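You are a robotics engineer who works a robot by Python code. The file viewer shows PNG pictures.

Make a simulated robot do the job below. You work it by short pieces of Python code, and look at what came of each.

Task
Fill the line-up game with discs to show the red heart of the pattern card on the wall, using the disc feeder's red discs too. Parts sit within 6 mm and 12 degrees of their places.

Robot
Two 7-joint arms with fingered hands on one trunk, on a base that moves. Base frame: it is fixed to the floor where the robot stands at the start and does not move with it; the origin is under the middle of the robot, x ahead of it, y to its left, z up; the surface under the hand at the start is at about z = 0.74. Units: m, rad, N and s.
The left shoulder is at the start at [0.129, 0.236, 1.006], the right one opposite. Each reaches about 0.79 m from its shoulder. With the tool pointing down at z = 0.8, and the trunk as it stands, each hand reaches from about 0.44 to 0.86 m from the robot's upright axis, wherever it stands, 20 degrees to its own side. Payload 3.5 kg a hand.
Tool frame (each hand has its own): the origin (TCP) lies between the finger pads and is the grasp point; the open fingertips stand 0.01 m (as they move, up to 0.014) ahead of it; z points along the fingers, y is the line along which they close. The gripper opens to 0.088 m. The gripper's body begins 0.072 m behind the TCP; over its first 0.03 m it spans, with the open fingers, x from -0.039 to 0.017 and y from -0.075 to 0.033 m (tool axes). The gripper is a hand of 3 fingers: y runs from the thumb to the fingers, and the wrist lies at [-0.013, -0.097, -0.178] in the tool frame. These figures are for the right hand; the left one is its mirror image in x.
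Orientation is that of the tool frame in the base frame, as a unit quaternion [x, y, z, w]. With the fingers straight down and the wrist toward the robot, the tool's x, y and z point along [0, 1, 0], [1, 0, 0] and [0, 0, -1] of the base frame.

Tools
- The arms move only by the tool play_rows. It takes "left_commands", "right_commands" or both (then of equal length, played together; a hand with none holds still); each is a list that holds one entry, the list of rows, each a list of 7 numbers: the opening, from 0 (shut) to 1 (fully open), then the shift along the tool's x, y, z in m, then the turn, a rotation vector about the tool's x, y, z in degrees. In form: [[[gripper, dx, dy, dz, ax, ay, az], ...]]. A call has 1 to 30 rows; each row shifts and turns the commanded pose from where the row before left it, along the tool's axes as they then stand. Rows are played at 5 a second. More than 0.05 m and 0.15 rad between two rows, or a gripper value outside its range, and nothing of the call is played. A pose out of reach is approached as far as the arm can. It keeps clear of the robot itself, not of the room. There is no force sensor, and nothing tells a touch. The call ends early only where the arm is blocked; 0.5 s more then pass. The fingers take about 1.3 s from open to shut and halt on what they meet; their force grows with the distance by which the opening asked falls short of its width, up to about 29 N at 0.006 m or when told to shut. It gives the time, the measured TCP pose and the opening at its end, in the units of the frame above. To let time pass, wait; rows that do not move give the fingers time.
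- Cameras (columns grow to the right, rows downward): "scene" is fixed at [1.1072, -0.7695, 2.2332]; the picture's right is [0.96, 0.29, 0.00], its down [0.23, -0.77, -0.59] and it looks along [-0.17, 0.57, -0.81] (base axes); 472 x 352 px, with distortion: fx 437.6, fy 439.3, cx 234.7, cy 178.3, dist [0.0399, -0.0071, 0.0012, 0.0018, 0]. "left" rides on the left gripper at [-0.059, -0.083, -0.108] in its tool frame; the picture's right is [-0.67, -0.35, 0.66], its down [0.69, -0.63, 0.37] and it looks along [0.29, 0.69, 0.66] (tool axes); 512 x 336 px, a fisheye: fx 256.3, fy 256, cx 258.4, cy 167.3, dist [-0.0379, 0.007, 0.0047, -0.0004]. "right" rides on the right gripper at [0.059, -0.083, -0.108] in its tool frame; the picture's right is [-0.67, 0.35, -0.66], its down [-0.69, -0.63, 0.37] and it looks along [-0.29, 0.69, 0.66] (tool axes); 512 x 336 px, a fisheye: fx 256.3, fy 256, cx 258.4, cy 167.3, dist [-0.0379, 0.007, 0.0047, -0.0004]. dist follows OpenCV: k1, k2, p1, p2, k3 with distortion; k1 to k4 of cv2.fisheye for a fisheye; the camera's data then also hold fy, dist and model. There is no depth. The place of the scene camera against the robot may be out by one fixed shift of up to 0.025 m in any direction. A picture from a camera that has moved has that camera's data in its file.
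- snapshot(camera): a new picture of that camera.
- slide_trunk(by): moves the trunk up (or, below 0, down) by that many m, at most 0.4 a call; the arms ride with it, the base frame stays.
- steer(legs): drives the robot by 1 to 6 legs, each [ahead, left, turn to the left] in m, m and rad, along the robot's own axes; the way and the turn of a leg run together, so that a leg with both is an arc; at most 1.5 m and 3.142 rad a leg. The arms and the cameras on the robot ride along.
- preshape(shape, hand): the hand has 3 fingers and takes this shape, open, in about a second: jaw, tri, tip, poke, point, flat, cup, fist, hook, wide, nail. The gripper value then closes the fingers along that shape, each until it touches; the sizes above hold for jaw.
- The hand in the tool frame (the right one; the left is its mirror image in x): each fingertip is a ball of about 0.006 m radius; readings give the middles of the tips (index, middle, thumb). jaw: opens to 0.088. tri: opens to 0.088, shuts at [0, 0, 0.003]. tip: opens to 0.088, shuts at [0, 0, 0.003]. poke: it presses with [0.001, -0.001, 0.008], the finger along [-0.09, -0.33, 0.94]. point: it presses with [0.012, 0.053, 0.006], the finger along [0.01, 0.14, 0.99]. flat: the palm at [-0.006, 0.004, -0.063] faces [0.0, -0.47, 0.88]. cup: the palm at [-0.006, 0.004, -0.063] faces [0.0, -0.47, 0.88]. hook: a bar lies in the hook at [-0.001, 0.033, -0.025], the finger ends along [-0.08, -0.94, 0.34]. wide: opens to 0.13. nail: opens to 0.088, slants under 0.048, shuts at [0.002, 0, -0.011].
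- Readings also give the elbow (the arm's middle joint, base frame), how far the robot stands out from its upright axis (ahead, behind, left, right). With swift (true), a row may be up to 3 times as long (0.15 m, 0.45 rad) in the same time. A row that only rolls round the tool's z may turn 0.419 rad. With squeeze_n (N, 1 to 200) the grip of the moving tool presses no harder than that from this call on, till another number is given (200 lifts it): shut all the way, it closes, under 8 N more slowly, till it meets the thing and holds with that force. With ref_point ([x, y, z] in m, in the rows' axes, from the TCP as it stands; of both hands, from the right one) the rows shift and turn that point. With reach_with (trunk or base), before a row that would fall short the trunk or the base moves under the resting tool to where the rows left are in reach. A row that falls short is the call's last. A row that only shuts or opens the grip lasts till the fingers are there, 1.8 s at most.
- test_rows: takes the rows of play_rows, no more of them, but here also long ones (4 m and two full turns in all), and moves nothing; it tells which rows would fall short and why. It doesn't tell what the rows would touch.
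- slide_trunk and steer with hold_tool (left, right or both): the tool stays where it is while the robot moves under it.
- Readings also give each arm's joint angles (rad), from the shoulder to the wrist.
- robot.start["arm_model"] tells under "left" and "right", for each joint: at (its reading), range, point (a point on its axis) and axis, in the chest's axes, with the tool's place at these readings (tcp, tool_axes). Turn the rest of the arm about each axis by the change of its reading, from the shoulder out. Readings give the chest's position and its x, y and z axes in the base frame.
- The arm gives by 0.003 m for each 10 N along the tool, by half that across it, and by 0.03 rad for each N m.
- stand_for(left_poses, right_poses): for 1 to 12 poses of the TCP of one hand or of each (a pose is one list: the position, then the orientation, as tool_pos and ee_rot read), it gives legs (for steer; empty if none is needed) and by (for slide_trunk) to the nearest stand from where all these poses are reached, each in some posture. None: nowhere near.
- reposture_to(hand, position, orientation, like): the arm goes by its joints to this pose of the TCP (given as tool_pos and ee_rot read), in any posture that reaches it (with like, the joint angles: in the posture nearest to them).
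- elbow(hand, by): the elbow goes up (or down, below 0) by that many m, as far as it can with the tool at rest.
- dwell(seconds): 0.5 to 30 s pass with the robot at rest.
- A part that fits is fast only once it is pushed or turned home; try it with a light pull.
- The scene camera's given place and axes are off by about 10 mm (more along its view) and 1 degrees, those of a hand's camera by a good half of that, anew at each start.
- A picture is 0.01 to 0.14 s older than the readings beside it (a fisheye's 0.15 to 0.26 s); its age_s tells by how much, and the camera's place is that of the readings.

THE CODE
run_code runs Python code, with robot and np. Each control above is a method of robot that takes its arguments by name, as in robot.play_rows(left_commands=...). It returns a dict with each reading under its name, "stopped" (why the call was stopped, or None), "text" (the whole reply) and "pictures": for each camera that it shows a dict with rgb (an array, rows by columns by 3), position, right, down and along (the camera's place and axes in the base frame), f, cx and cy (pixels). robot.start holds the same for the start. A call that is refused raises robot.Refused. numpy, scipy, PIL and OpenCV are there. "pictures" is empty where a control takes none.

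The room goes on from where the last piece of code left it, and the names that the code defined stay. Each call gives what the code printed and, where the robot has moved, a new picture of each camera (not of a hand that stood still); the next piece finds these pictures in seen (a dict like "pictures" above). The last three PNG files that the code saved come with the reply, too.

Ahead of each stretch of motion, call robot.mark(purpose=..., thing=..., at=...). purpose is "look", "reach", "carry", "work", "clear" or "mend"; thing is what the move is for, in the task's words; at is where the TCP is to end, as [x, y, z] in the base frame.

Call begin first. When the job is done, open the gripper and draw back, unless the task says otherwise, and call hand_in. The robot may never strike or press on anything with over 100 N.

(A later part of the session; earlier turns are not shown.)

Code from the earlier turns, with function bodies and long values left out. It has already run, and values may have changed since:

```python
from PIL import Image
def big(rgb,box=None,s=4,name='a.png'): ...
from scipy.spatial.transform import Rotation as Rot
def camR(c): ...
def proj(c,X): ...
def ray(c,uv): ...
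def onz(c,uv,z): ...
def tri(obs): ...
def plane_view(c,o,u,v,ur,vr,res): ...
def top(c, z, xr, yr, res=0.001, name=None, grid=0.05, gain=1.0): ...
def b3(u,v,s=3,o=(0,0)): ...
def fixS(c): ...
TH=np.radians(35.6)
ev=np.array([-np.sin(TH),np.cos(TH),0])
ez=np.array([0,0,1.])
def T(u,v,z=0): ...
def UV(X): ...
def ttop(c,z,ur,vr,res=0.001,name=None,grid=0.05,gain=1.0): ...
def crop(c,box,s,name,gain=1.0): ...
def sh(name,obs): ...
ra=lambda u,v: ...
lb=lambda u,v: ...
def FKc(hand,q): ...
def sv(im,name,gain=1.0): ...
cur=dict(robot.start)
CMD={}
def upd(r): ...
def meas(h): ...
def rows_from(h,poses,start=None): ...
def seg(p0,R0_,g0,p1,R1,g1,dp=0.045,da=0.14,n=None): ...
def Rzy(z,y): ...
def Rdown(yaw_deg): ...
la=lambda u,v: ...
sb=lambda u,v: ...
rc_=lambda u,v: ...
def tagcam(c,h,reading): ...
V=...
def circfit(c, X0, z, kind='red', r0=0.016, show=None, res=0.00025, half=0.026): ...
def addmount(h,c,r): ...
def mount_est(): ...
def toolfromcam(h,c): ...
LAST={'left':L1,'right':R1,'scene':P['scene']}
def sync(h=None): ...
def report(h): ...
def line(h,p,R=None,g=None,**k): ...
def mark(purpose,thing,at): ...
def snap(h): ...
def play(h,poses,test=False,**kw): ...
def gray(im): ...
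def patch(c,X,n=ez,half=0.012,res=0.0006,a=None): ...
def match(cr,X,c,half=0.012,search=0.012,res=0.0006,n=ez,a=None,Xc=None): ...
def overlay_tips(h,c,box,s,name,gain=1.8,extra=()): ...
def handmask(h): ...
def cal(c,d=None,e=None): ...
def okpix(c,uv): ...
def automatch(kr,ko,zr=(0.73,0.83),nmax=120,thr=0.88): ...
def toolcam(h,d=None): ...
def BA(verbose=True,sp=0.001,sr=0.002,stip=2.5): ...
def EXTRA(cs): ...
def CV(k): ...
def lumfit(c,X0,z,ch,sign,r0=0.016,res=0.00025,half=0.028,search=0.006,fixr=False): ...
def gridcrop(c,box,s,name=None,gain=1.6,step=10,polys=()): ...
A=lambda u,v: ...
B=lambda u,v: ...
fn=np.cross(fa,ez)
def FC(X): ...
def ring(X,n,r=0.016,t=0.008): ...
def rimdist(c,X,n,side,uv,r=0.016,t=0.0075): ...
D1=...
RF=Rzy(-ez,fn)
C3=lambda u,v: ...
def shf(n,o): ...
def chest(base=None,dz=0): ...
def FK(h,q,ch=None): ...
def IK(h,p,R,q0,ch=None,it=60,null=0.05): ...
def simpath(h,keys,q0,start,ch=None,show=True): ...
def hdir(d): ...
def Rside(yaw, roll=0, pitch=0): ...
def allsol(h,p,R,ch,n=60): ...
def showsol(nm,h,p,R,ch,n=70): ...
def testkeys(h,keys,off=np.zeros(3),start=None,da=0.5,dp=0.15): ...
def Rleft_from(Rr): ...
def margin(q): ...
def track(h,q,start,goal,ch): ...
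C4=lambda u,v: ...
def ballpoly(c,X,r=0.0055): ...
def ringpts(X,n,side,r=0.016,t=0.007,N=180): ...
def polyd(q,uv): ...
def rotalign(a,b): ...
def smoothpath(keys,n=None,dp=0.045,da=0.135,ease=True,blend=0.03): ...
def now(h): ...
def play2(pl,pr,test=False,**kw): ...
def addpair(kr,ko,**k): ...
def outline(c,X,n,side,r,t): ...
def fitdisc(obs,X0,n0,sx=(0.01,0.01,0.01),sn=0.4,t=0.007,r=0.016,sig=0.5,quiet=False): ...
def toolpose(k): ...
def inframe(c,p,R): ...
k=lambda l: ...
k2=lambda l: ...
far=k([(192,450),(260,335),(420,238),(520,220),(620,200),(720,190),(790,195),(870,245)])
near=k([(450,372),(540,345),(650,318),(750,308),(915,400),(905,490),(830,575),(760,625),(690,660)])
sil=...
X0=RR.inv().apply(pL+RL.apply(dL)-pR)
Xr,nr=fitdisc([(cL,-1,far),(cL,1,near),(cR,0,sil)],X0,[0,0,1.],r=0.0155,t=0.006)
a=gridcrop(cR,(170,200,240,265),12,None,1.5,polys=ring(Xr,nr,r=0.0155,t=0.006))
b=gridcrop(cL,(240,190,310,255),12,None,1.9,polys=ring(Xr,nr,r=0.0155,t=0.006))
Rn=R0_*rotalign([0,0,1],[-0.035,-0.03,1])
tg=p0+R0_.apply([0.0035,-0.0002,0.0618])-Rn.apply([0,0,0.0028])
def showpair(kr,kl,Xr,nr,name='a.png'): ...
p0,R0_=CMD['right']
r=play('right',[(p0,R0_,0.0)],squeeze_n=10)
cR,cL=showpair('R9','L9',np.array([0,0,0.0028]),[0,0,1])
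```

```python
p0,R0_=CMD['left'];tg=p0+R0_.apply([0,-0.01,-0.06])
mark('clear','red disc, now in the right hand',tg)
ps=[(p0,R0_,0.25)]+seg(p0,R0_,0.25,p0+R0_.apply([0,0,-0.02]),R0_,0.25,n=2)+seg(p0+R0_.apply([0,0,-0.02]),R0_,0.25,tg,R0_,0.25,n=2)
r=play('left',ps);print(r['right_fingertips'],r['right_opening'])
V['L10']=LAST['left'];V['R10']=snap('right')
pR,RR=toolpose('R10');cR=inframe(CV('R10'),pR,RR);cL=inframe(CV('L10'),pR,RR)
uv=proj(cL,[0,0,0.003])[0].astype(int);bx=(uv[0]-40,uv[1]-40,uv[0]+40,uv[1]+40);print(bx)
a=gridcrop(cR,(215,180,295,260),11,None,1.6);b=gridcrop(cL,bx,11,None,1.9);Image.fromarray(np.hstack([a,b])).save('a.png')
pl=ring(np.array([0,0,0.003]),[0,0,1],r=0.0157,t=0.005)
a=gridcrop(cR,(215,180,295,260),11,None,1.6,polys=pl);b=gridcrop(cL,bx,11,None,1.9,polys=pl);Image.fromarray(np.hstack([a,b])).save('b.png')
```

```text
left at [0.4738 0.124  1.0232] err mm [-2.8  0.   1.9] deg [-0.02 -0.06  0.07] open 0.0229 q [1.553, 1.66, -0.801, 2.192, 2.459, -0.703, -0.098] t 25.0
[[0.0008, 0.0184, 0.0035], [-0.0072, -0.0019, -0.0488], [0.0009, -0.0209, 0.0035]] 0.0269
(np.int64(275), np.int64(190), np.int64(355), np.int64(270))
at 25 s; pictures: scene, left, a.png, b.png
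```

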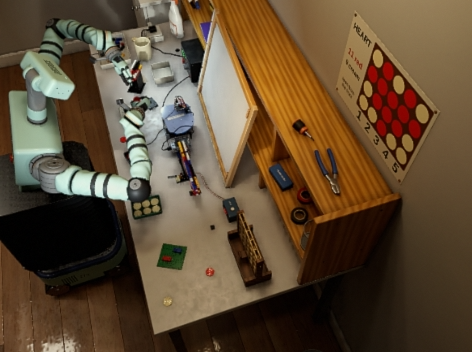

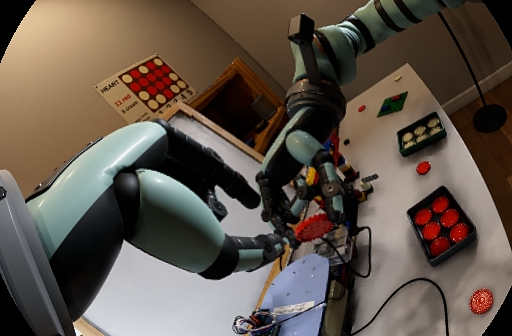

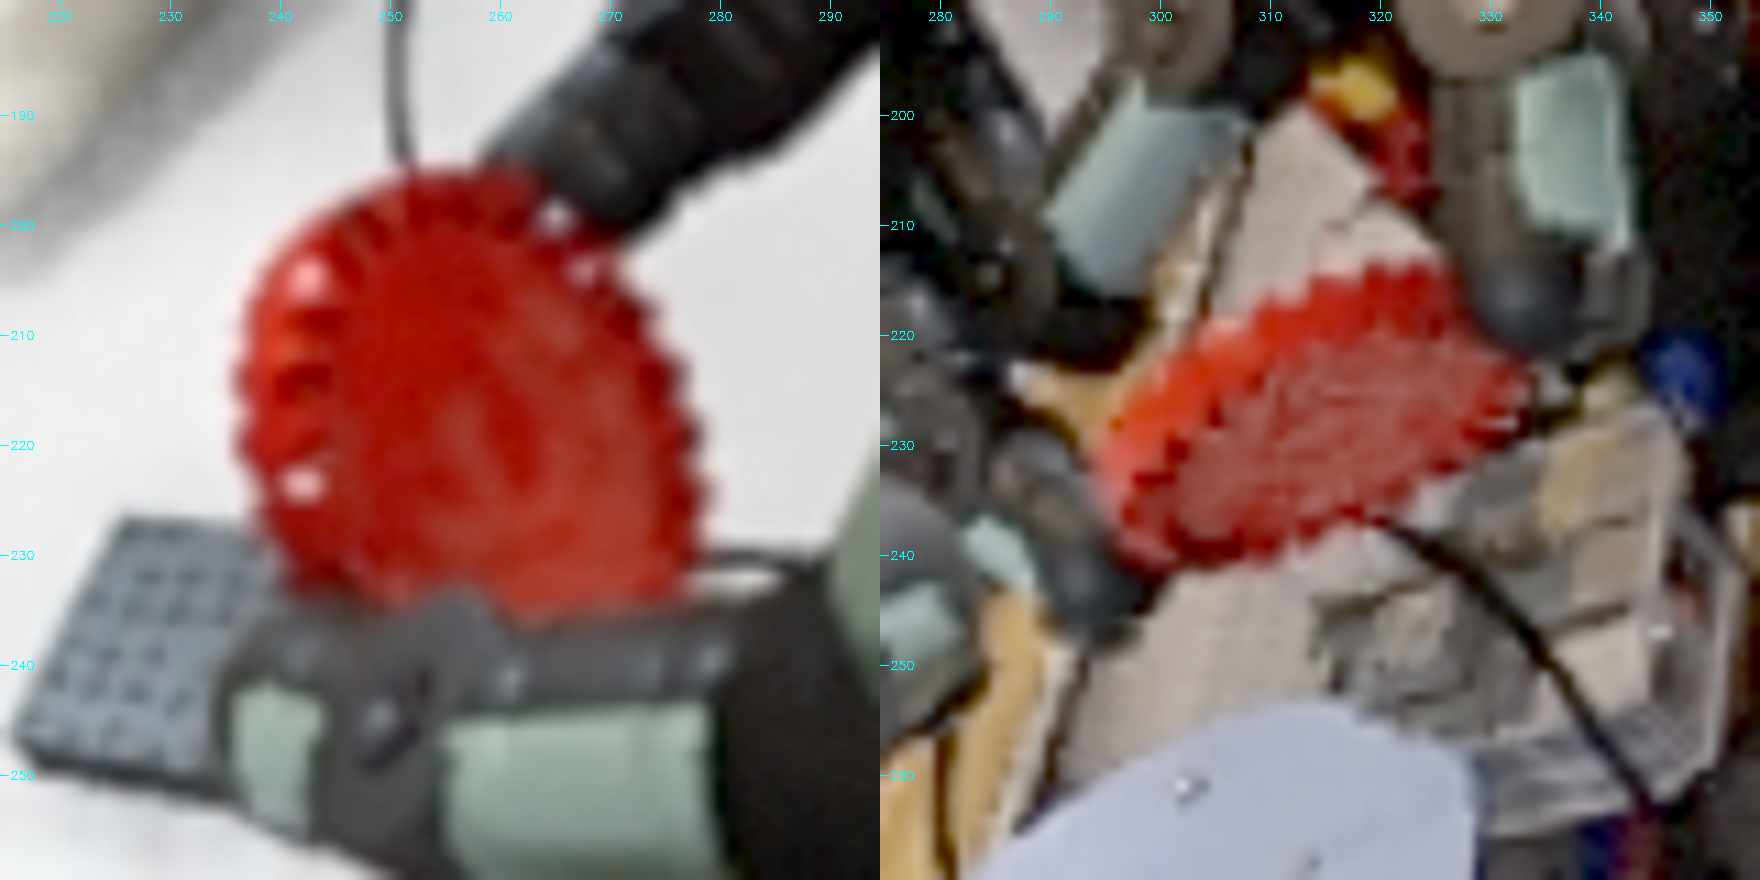

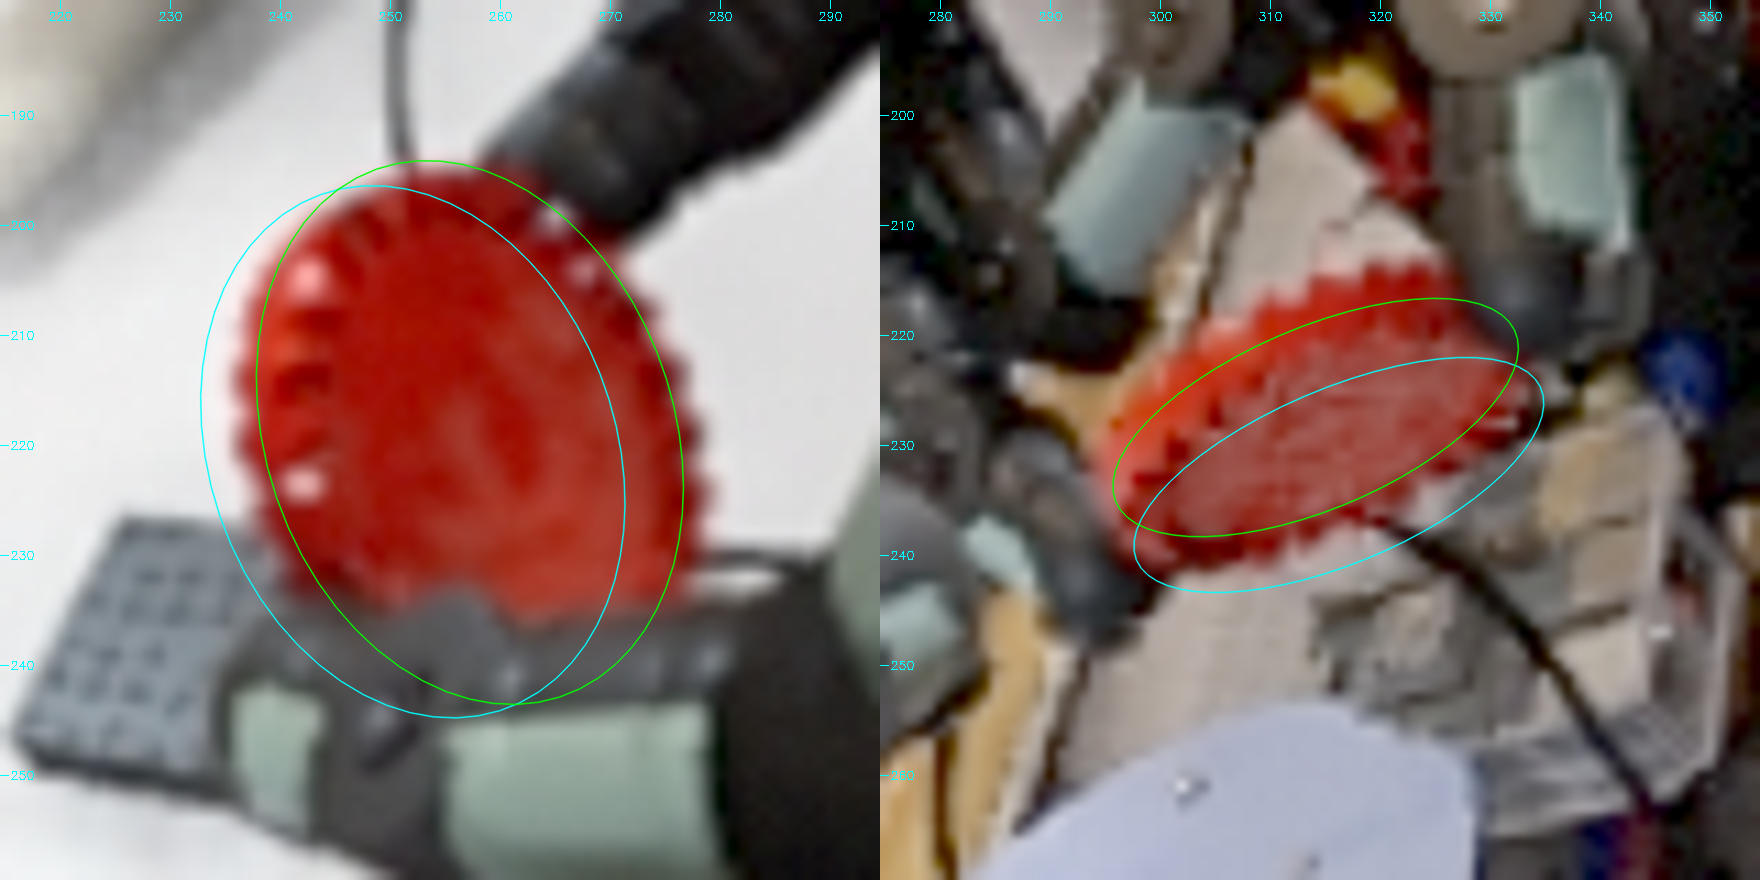

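```python
for a,b in[('L10','L7'),('L10','R1'),('R10','R7'),('R10','L1')]: pass
k1=lambda l:[b3(u,v,11,(215,180)) for u,v in l];k2=lambda l:[b3(u-880,v,11,(275,190)) for u,v in l]
silR=k1([(290,590),(252,515),(236,440),(236,370),(250,295),(290,232),(350,190),(420,168),(510,168),(660,300),(688,375),(702,430),(712,495),(700,570)])
silL=k2([(1100,490),(1102,430),(1160,365),(1215,325),(1280,295),(1345,272),(1410,262),(1530,390),(1490,450),(1410,500),(1340,535),(1260,562),(1190,572),(1125,550)])
for r_,t_ in[(0.016,0.006),(0.016,0.005),(0.0157,0.005),(0.0155,0.006),(0.0155,0.005),(0.0152,0.006),(0.016,0.004)]:
    print(r_,t_);fitdisc([(cL,0,silL),(cR,0,silR)],[0,-0.001,0.002],[0,0,1.],r=r_,t=t_);fitdisc([(cR,0,silR)],[0,-0.001,0.002],[0,0,1.],r=r_,t=t_,sx=(0.003,0.0005,0.003),sn=0.15)
Xh,nh=fitdisc([(cL,0,silL),(cR,0,silR)],[0,-0.001,0.002],[0,0,1.],r=0.0155,t=0.0055)
pl=ring(Xh,nh,r=0.0155,t=0.0055)
a=gridcrop(cR,(215,180,295,260),11,None,1.6,polys=pl);b=gridcrop(cL,bx,11,None,1.9,polys=pl);Image.fromarray(np.hstack([a,b])).save('b.png')
gridcrop(CV('R10'),(135,170,210,260),12,'c.png',1.6);
```

```text
0.016 0.006
disc [-0.6 -0.2  0.5] n [ 0.001 -0.071  0.997] rms px 0.69 sd [0.2 0.2 0.2] [0.8 1.2]
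disc [-0.7 -0.8  0.4] n [ 0.076 -0.061  0.995] rms px 0.25 sd [0.3 0.5 0.6] [0.9 1.6]
0.016 0.005
disc [-0.4 -0.3  0.4] n [ 0.015 -0.045  0.999] rms px 0.53 sd [0.1 0.2 0.1] [0.6 1. ]
disc [-0.5 -0.9  0.3] n [ 0.049 -0.036  0.998] rms px 0.23 sd [0.3 0.5 0.6] [0.9 1.6]
0.0157 0.005
disc [-0.2 -0.3  0.4] n [ 0.013 -0.03   0.999] rms px 0.52 sd [0.1 0.2 0.1] [0.6 0.9]
disc [-0.2 -0.9  0.1] n [ 0.03  -0.026  0.999] rms px 0.19 sd [0.3 0.5 0.6] [0.9 1.6]
0.0155 0.006
disc [-0.2 -0.1  0.5] n [ 0.005 -0.039  0.999] rms px 0.58 sd [0.1 0.2 0.1] [0.7 1. ]
disc [-0.1 -0.9  0. ] n [ 0.045 -0.044  0.998] rms px 0.18 sd [0.3 0.5 0.6] [0.9 1.6]
0.0155 0.005
disc [-0.1 -0.2  0.4] n [ 0.014 -0.021  1.   ] rms px 0.52 sd [0.1 0.2 0.1] [0.6 1. ]
disc [-0.  -0.9 -0.1] n [ 0.015 -0.017  1.   ] rms px 0.18 sd [0.3 0.5 0.6] [0.9 1.6]
0.0152 0.006
disc [ 0.  -0.1  0.5] n [ 0.002 -0.027  1.   ] rms px 0.57 sd [0.1 0.2 0.1] [0.7 1. ]
disc [ 0.2 -1.  -0.3] n [ 0.025 -0.034  0.999] rms px 0.19 sd [0.3 0.5 0.6] [0.9 1.7]
0.016 0.004
disc [-0.3 -0.4  0.3] n [ 0.024 -0.024  0.999] rms px 0.53 sd [0.1 0.2 0.1] [0.6 0.9]
disc [-0.4 -0.9  0.2] n [ 0.02 -0.01  1.  ] rms px 0.23 sd [0.3 0.5 0.6] [0.9 1.6]
disc [-0.1 -0.2  0.5] n [ 0.009 -0.031  0.999] rms px 0.53 sd [0.1 0.2 0.1] [0.6 1. ]
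at 25 s; pictures: b.png, c.png
```

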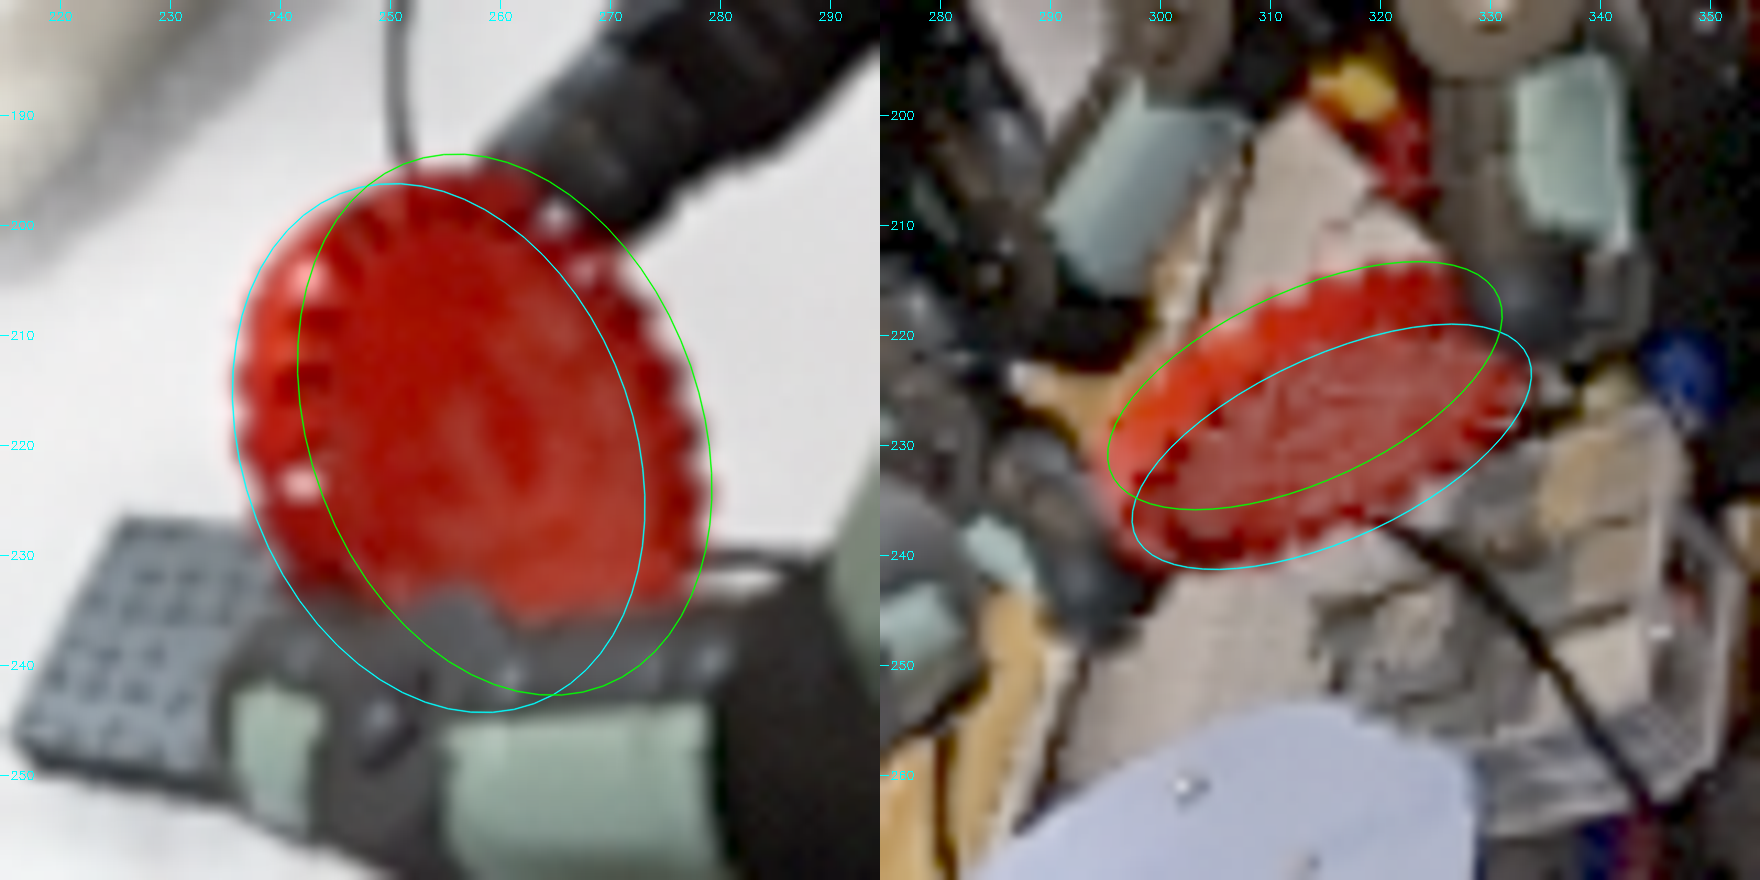

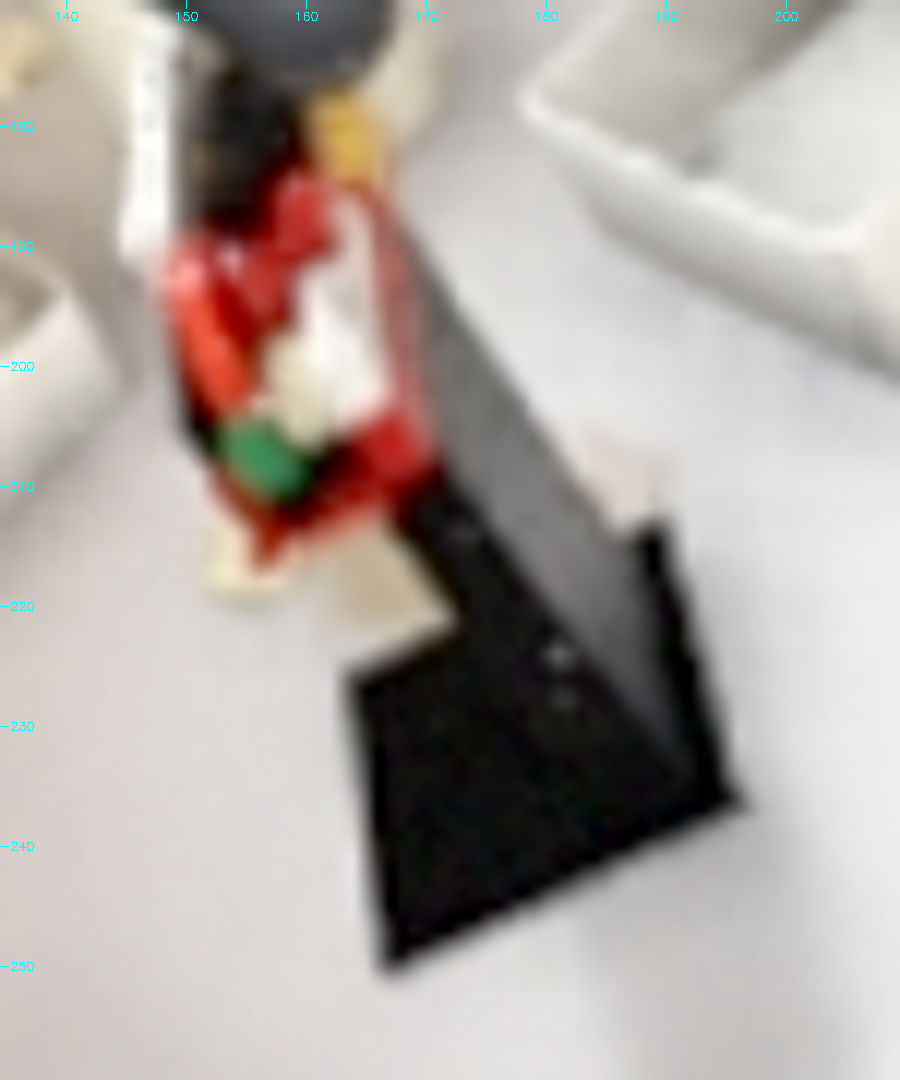

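```python
TL=sh('game TL',[(CV('R0'),b3(822,103,8,(140,55))),(CV('S'),b3(508,315,10,(190,180)))])
TR=sh('game TR',[(CV('R0'),b3(1253,362,8,(140,55))),(CV('S'),b3(700,810,10,(190,180)))])
a=ttop(CV('S'),0.921,(0.66,0.78),(-0.78,-0.50),0.0002,None,0.02,1.5)
b=ttop(CV('R0'),0.921,(0.66,0.78),(-0.78,-0.50),0.0002,None,0.02,1.5)
Image.fromarray(np.vstack([a,b])).save('a.png')
sv(plane_view(CV('R0'),T(0.712,0,0),-ev,-ez,(0.5,0.78),(-0.96,-0.73),0.00025),'b.png',1.6)
print(cur['robot x, y, heading'])
```

```text
game TL [ 0.723  -0.5385  0.9273] [array([0.1, 0.5]), array([ 0.2, -0.2])]
game TR [ 0.7186 -0.7358  0.9222] [array([-0.1, -0.4]), array([-0.2,  0.3])]
[0.0021, -0.002, 0.628]
at 25 s; pictures: a.png, b.png
```

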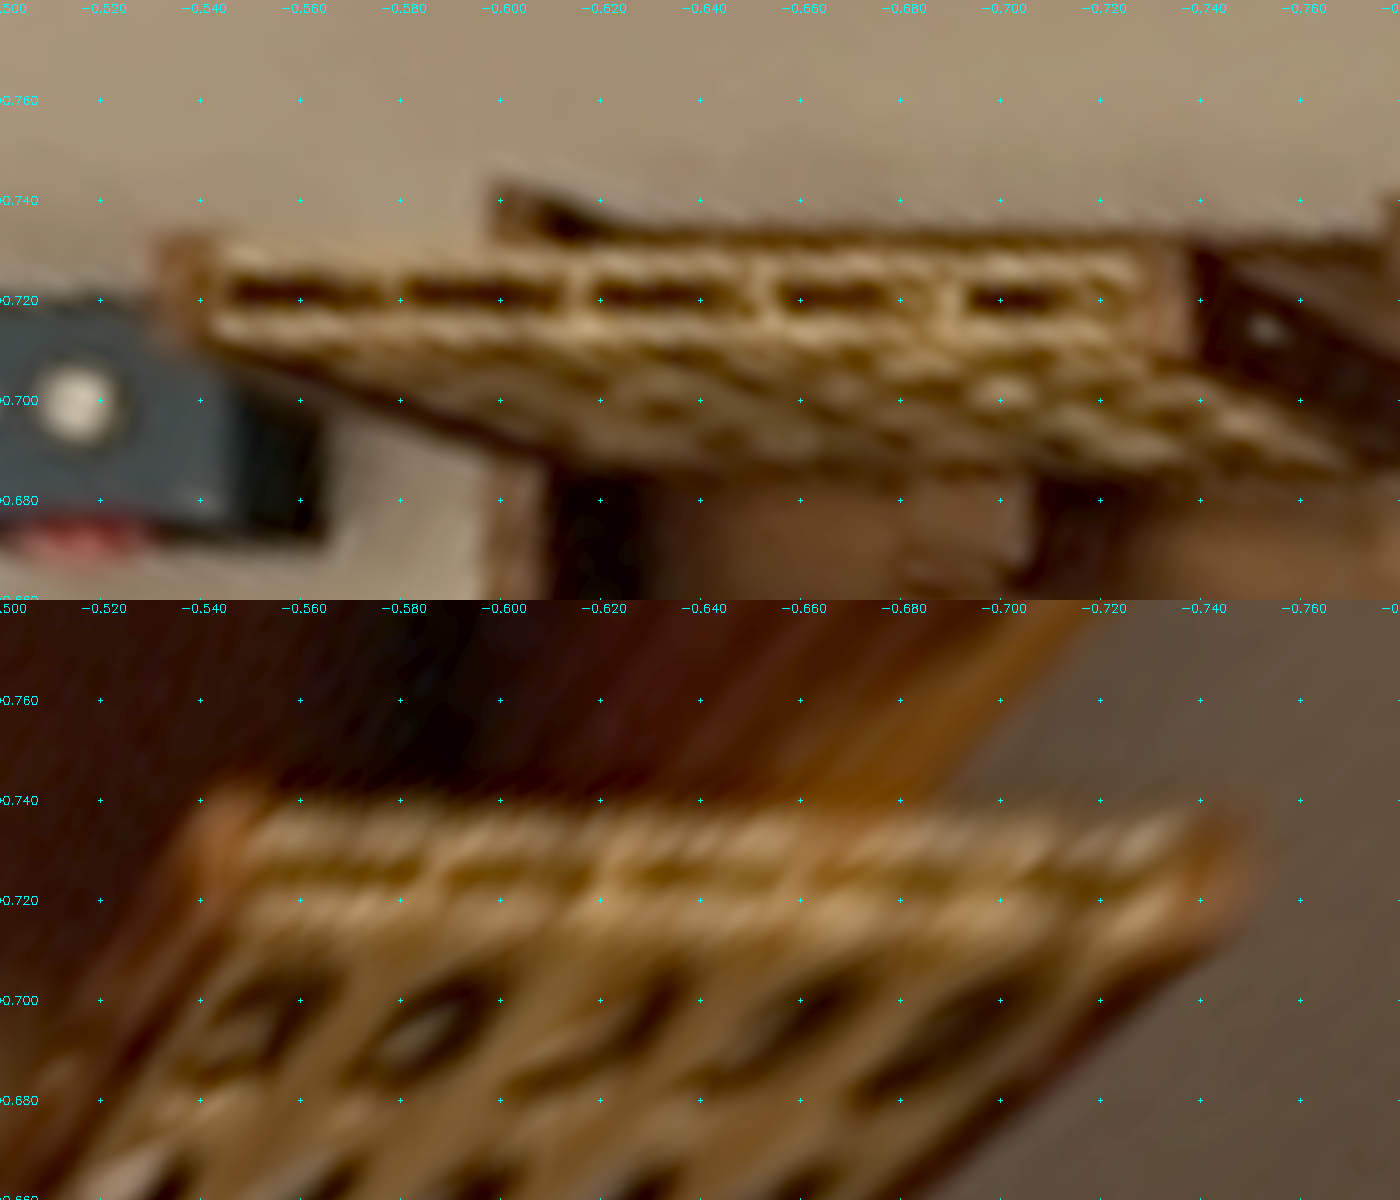

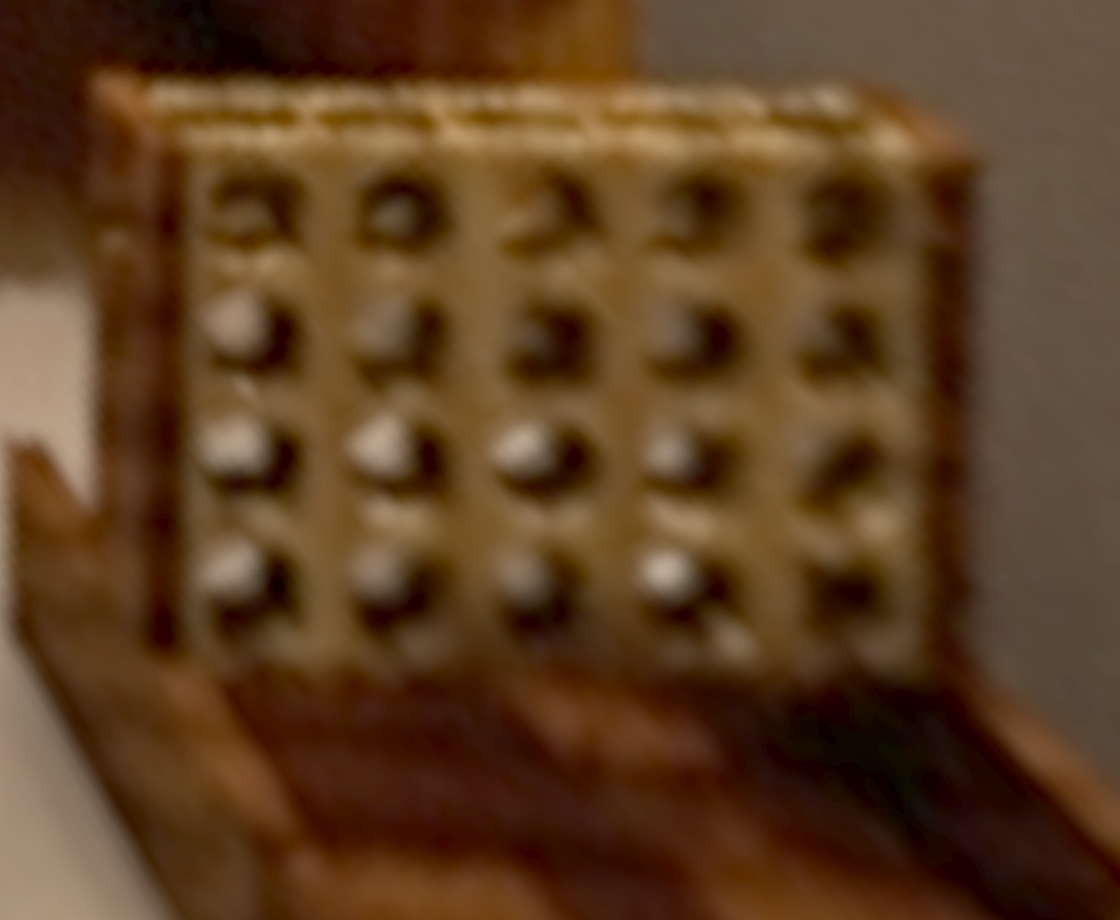

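```python
GC={i+1:T(0.7215,-0.562-0.037*i,0.924) for i in range(5)}
mark('carry','red disc from the feeder, to column 3',GC[3]+ez*0.01)
BIAS={'left':T(-0.0015,0,0.0019),'right':T(-0.0016,-0.0012,0.0017)}
def steer(legs,**k):
    b0=np.array(cur['robot x, y, heading']);r=robot.steer(legs=legs,**k);upd(r);b1=np.array(cur['robot x, y, heading'])
    Rz=Rot.from_euler('z',b1[2]-b0[2])
    for h in('left','right'):
        p,R=CMD[h];CMD[h]=(Rz.apply(p-[b0[0],b0[1],0])+[b1[0],b1[1],0],Rz*R);snap(h);report(h);print('   reading',np.round(UV(np.array(r[h+'_tool_pos'])-CMD[h][0])*1000,1))
    print('base',np.round(UV([b1[0],b1[1],0]),4),np.degrees(b1[2]-TH),r['stopped']);return r
r=steer([[-0.085,-0.145,0]])
```

```text
left at [ 0.3916 -0.0223  1.0242] err mm [-0.4 -6.3  2.9] deg [ 0.   -0.22  0.06] open 0.0229 q [1.555, 1.658, -0.801, 2.19, 2.459, -0.707, -0.096] t 26.8
   reading [-0.9 -5.2  2.7]
right at [ 0.4032 -0.0645  0.9653] err mm [-2.  -5.1  1.6] deg [-0.02  0.14 -0.12] open 0.026 q [1.637, 0.981, -1.04, 2.14, 1.204, -0.723, 2.117] t 26.8
   reading [-1.3 -5.4  3.6]
base [-0.0839 -0.1433  0.    ] 0.439045313728782 None
at 27 s; pictures: scene, right, left
```

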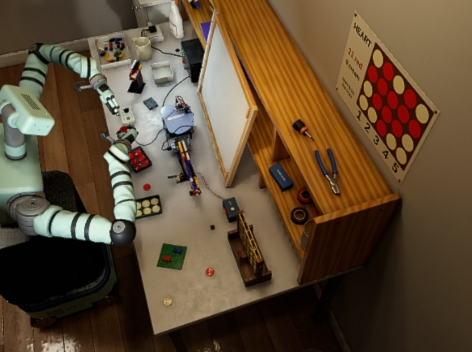

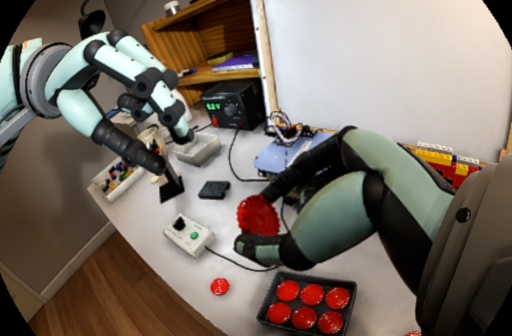

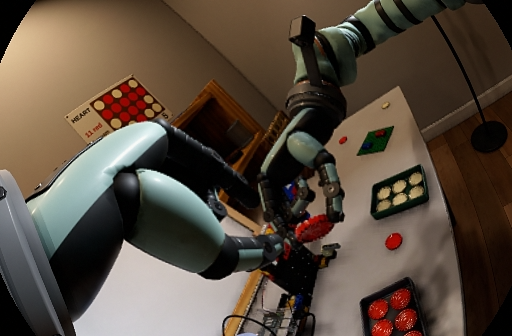

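```python
def resync(h):
    p,R=toolfromcam(h,LAST[h]);p2,R2=meas(h);CMD[h]=((p+p2)/2,Rot.concatenate([R,R2]).mean());ERR[h]=[]
ERR={}
resync('left');resync('right')
def report(h):
    p,R=toolfromcam(h,LAST[h]);p2,R2=meas(h);cp,cR=CMD[h]
    e=np.r_[UV(p-cp),UV(p2-cp),UV((R*cR.inv()).as_rotvec()),UV((R2*cR.inv()).as_rotvec())];ERR.setdefault(h,[]).append(e)
    print(h,'cmd',np.round(UV(cp),4),'cam',np.round(e[:3]*1000,1),'rd',np.round(e[3:6]*1000,1),'deg',np.round(np.degrees((e[6:9]+e[9:])/2),2),'open',cur[h+'_opening'],'q',np.round(cur[h+'_joint angles'],2),'elb',np.round(UV(cur[h+'_elbow']),2),'t',cur['clock'])
RG=Rside(0)
kr=[now('right'),(T(0.47,-0.32,1.0),Rside(55,0,12),0),(T(0.63,-0.60,0.995),RG,0)]
kl=[now('left'),(T(0.46,0.22,1.0),Rdown(-45),0.25),(D1+ez*0.075,RF,0.25)]
pr=smoothpath(kr,blend=0.08);pl=smoothpath(kl,n=len(pr),blend=0.08);print(len(pr),len(smoothpath(kl)))
print(play2(pl,pr,test=True))
simpath('right',[(str(i),p,R) for i,(p,R,g) in enumerate(pr) if i%4==3]+[('end',pr[-1][0],pr[-1][1]),('c3',GC[3]+ez*0.01,RG),('c5',GC[5]+ez*0.01,RG)],cur['right_joint angles'],CMD['right']);
```

```text
16 11
every row is in reach
left fingertips at the last pose, as now bent (base frame): [[0.208, 0.614, 0.916], [0.187, 0.619, 0.959], [0.174, 0.609, 0.917]]
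right fingertips at the last pose, as now bent (base frame): [[0.875, -0.134, 0.996], [0.821, -0.148, 0.989], [0.851, -0.102, 0.996]]
3        [ 1.27  1.25 -0.71  2.38  0.9  -0.93  2.57] worst 0.0000 elbow [ 0.24 -0.61  0.97] reach 0.271
7        [ 0.79  1.33 -0.23  2.43  0.74 -1.17  2.86] worst 0.0000 elbow [ 0.16 -0.65  0.94] reach 0.258
11       [ 0.68  0.97  0.02  2.17  0.47 -1.37  2.73] worst 0.0000 elbow [ 0.17 -0.61  0.84] reach 0.325
15       [ 0.88  0.68  0.16  1.72 -0.03 -1.26  2.64] worst 0.0000 elbow [ 0.22 -0.54  0.81] reach 0.428
end      [ 0.88  0.63  0.2   1.72 -0.05 -1.24  2.58] worst 0.0000 elbow [ 0.23 -0.53  0.8 ] reach 0.428
c3       [ 1.08  0.59  0.2   1.12 -0.43 -0.76  2.66] worst 0.0000 elbow [ 0.27 -0.5   0.84] reach 0.528
c5       [ 1.14  0.68  0.31  0.89 -0.45 -0.52  2.52] worst 0.0000 elbow [ 0.28 -0.52  0.86] reach 0.554
at 27 s; pictures: scene
```

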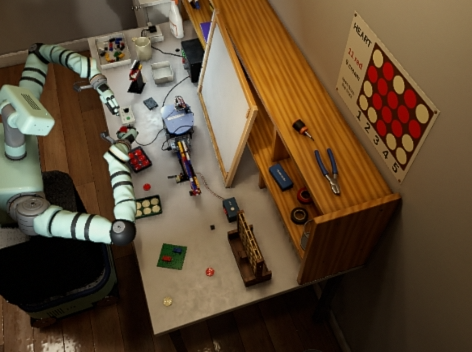

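```python
r=play2(pl,pr)
V['R11']=LAST['right'];V['L11']=LAST['left'];V['S11']=snap('scene')
gridcrop(V['R11'],(140,130,380,336),6,'a.png',1.8,polys=[(GC[i][None],(0,255,255)) for i in GC])
gridcrop(cal(V['L11']),(240,150,420,310),7,'b.png',1.8,polys=ring(D1,fn,t=0.006));
```

```text
left cmd [0.5114 0.3853 0.9205] cam [-0.4 -0.4 -0.4] rd [-0.4  0.1 -0.7] deg [-0.19  0.33 -0.03] open 0.0229 q [ 1.4   1.66 -0.94  1.12  2.51 -1.42 -0.29] elb [0.16 0.37 1.06] t 31.1
right cmd [ 0.63  -0.6    0.995] cam [-0.1 -0.3 -1.2] rd [ 0.9  0.1 -0.6] deg [-0.17 -0.04 -0.03] open 0.026 q [ 0.88  0.64  0.2   1.73 -0.04 -1.25  2.59] elb [ 0.23 -0.53  0.8 ] t 31.1
at 31 s; pictures: scene, right, left, a.png, b.png
```

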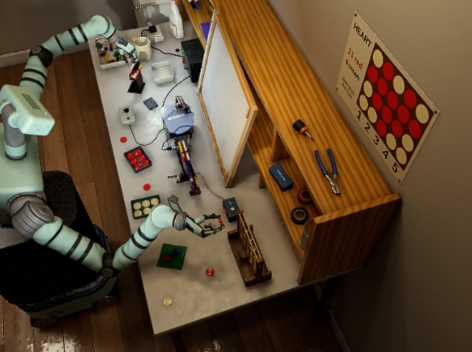

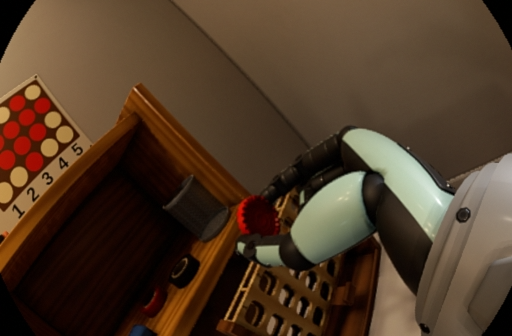

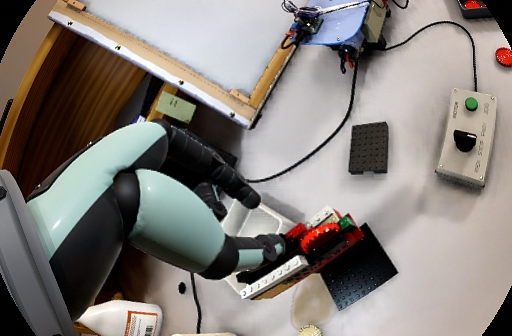

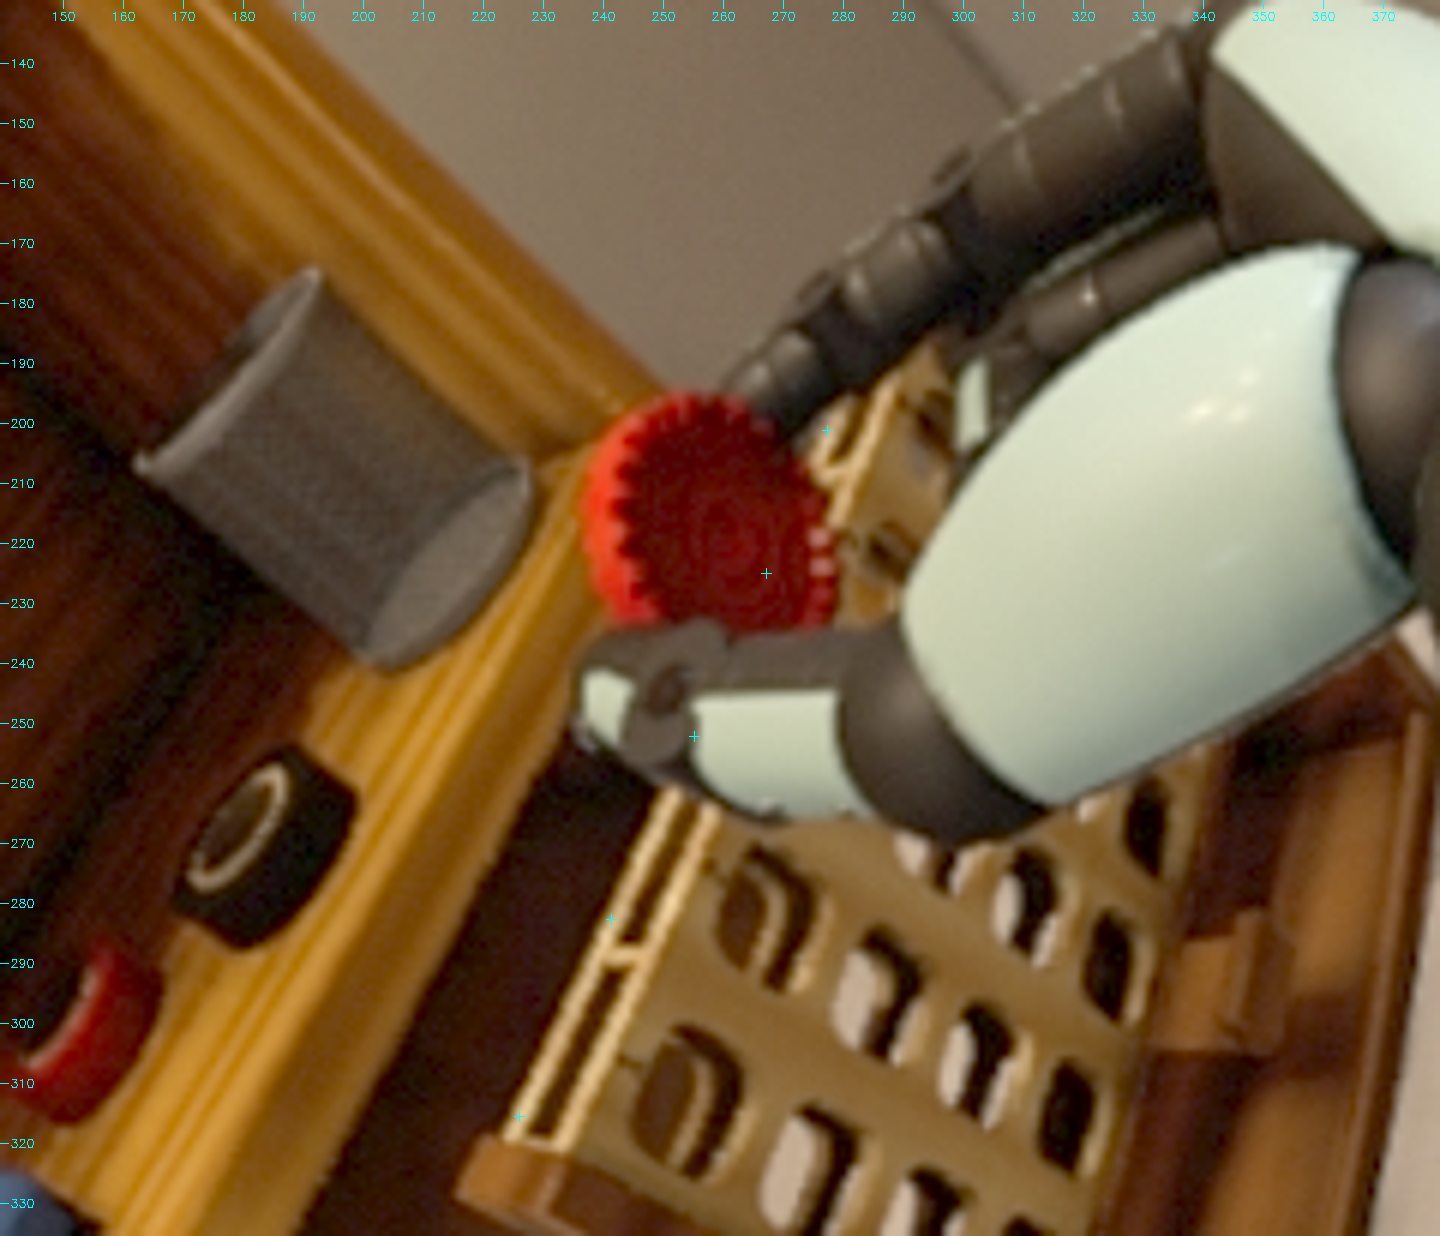

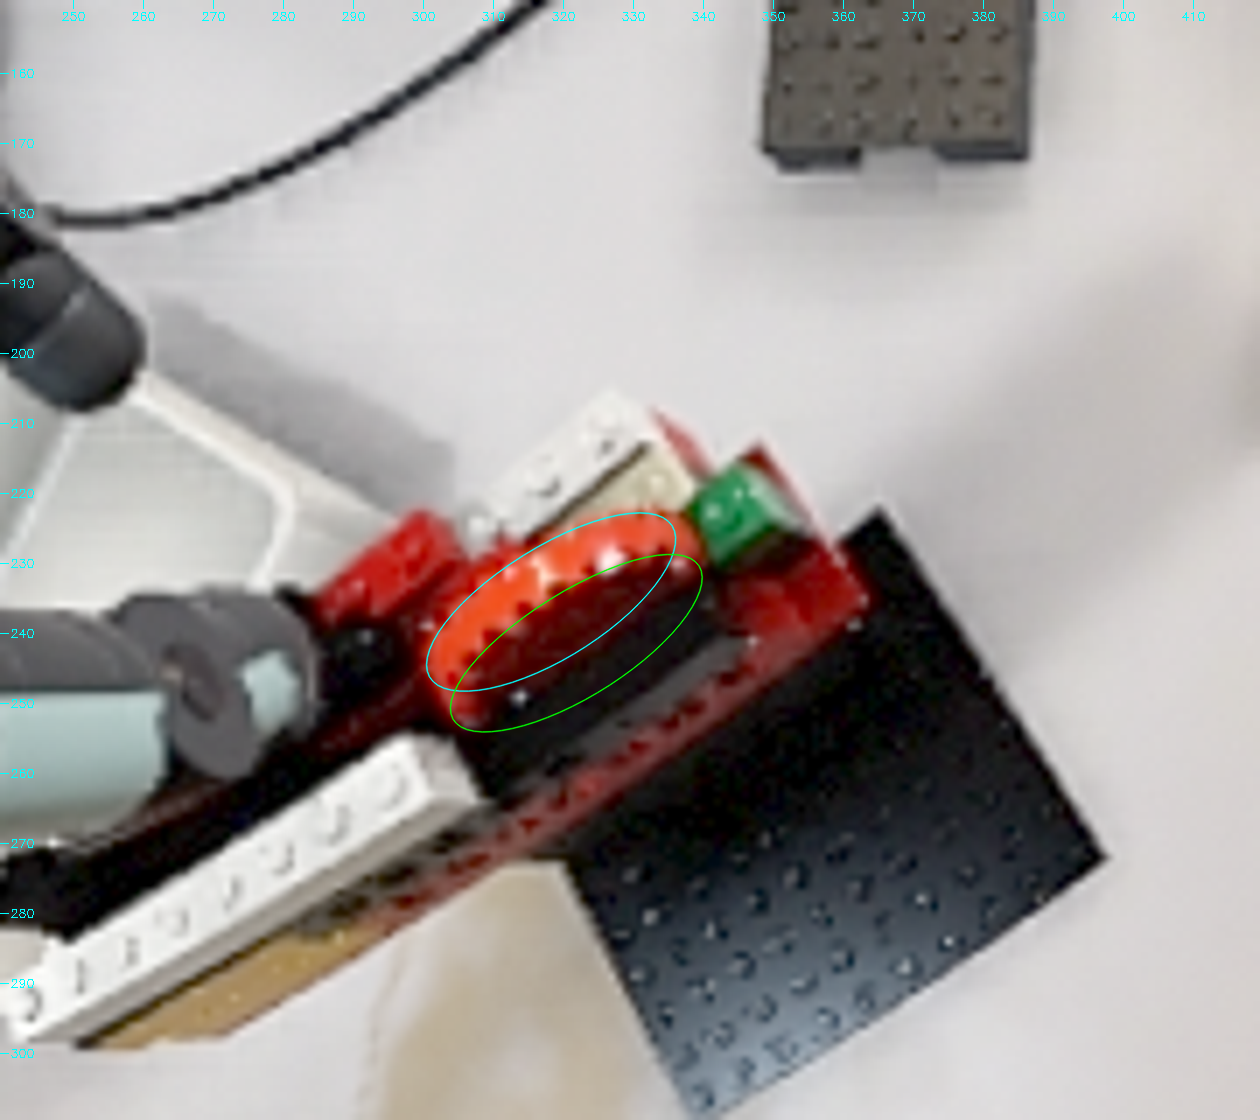

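```python
c=cal(V['R11'])
ttop(c,0.924,(0.69,0.75),(-0.76,-0.52),0.00018,'a.png',0.01,1.4)
sv(plane_view(c,T(0.714,0,0),-ev,-ez,(0.5,0.78),(-0.96,-0.70),0.00025),'b.png',1.7)
a=ttop(c,0.78,(0.63,0.76),(-0.78,-0.52),0.0003,None,0.02,2.0);b=ttop(cal(V['S11']),0.78,(0.63,0.79),(-0.78,-0.52),0.0003,None,0.02,2.0);d=ttop(CV('R0'),0.78,(0.63,0.76),(-0.78,-0.52),0.0003,None,0.02,2.0)
Image.fromarray(np.vstack([a,b,d])).save('c.png')
```

```text
at 31 s; pictures: a.png, b.png, c.png
```

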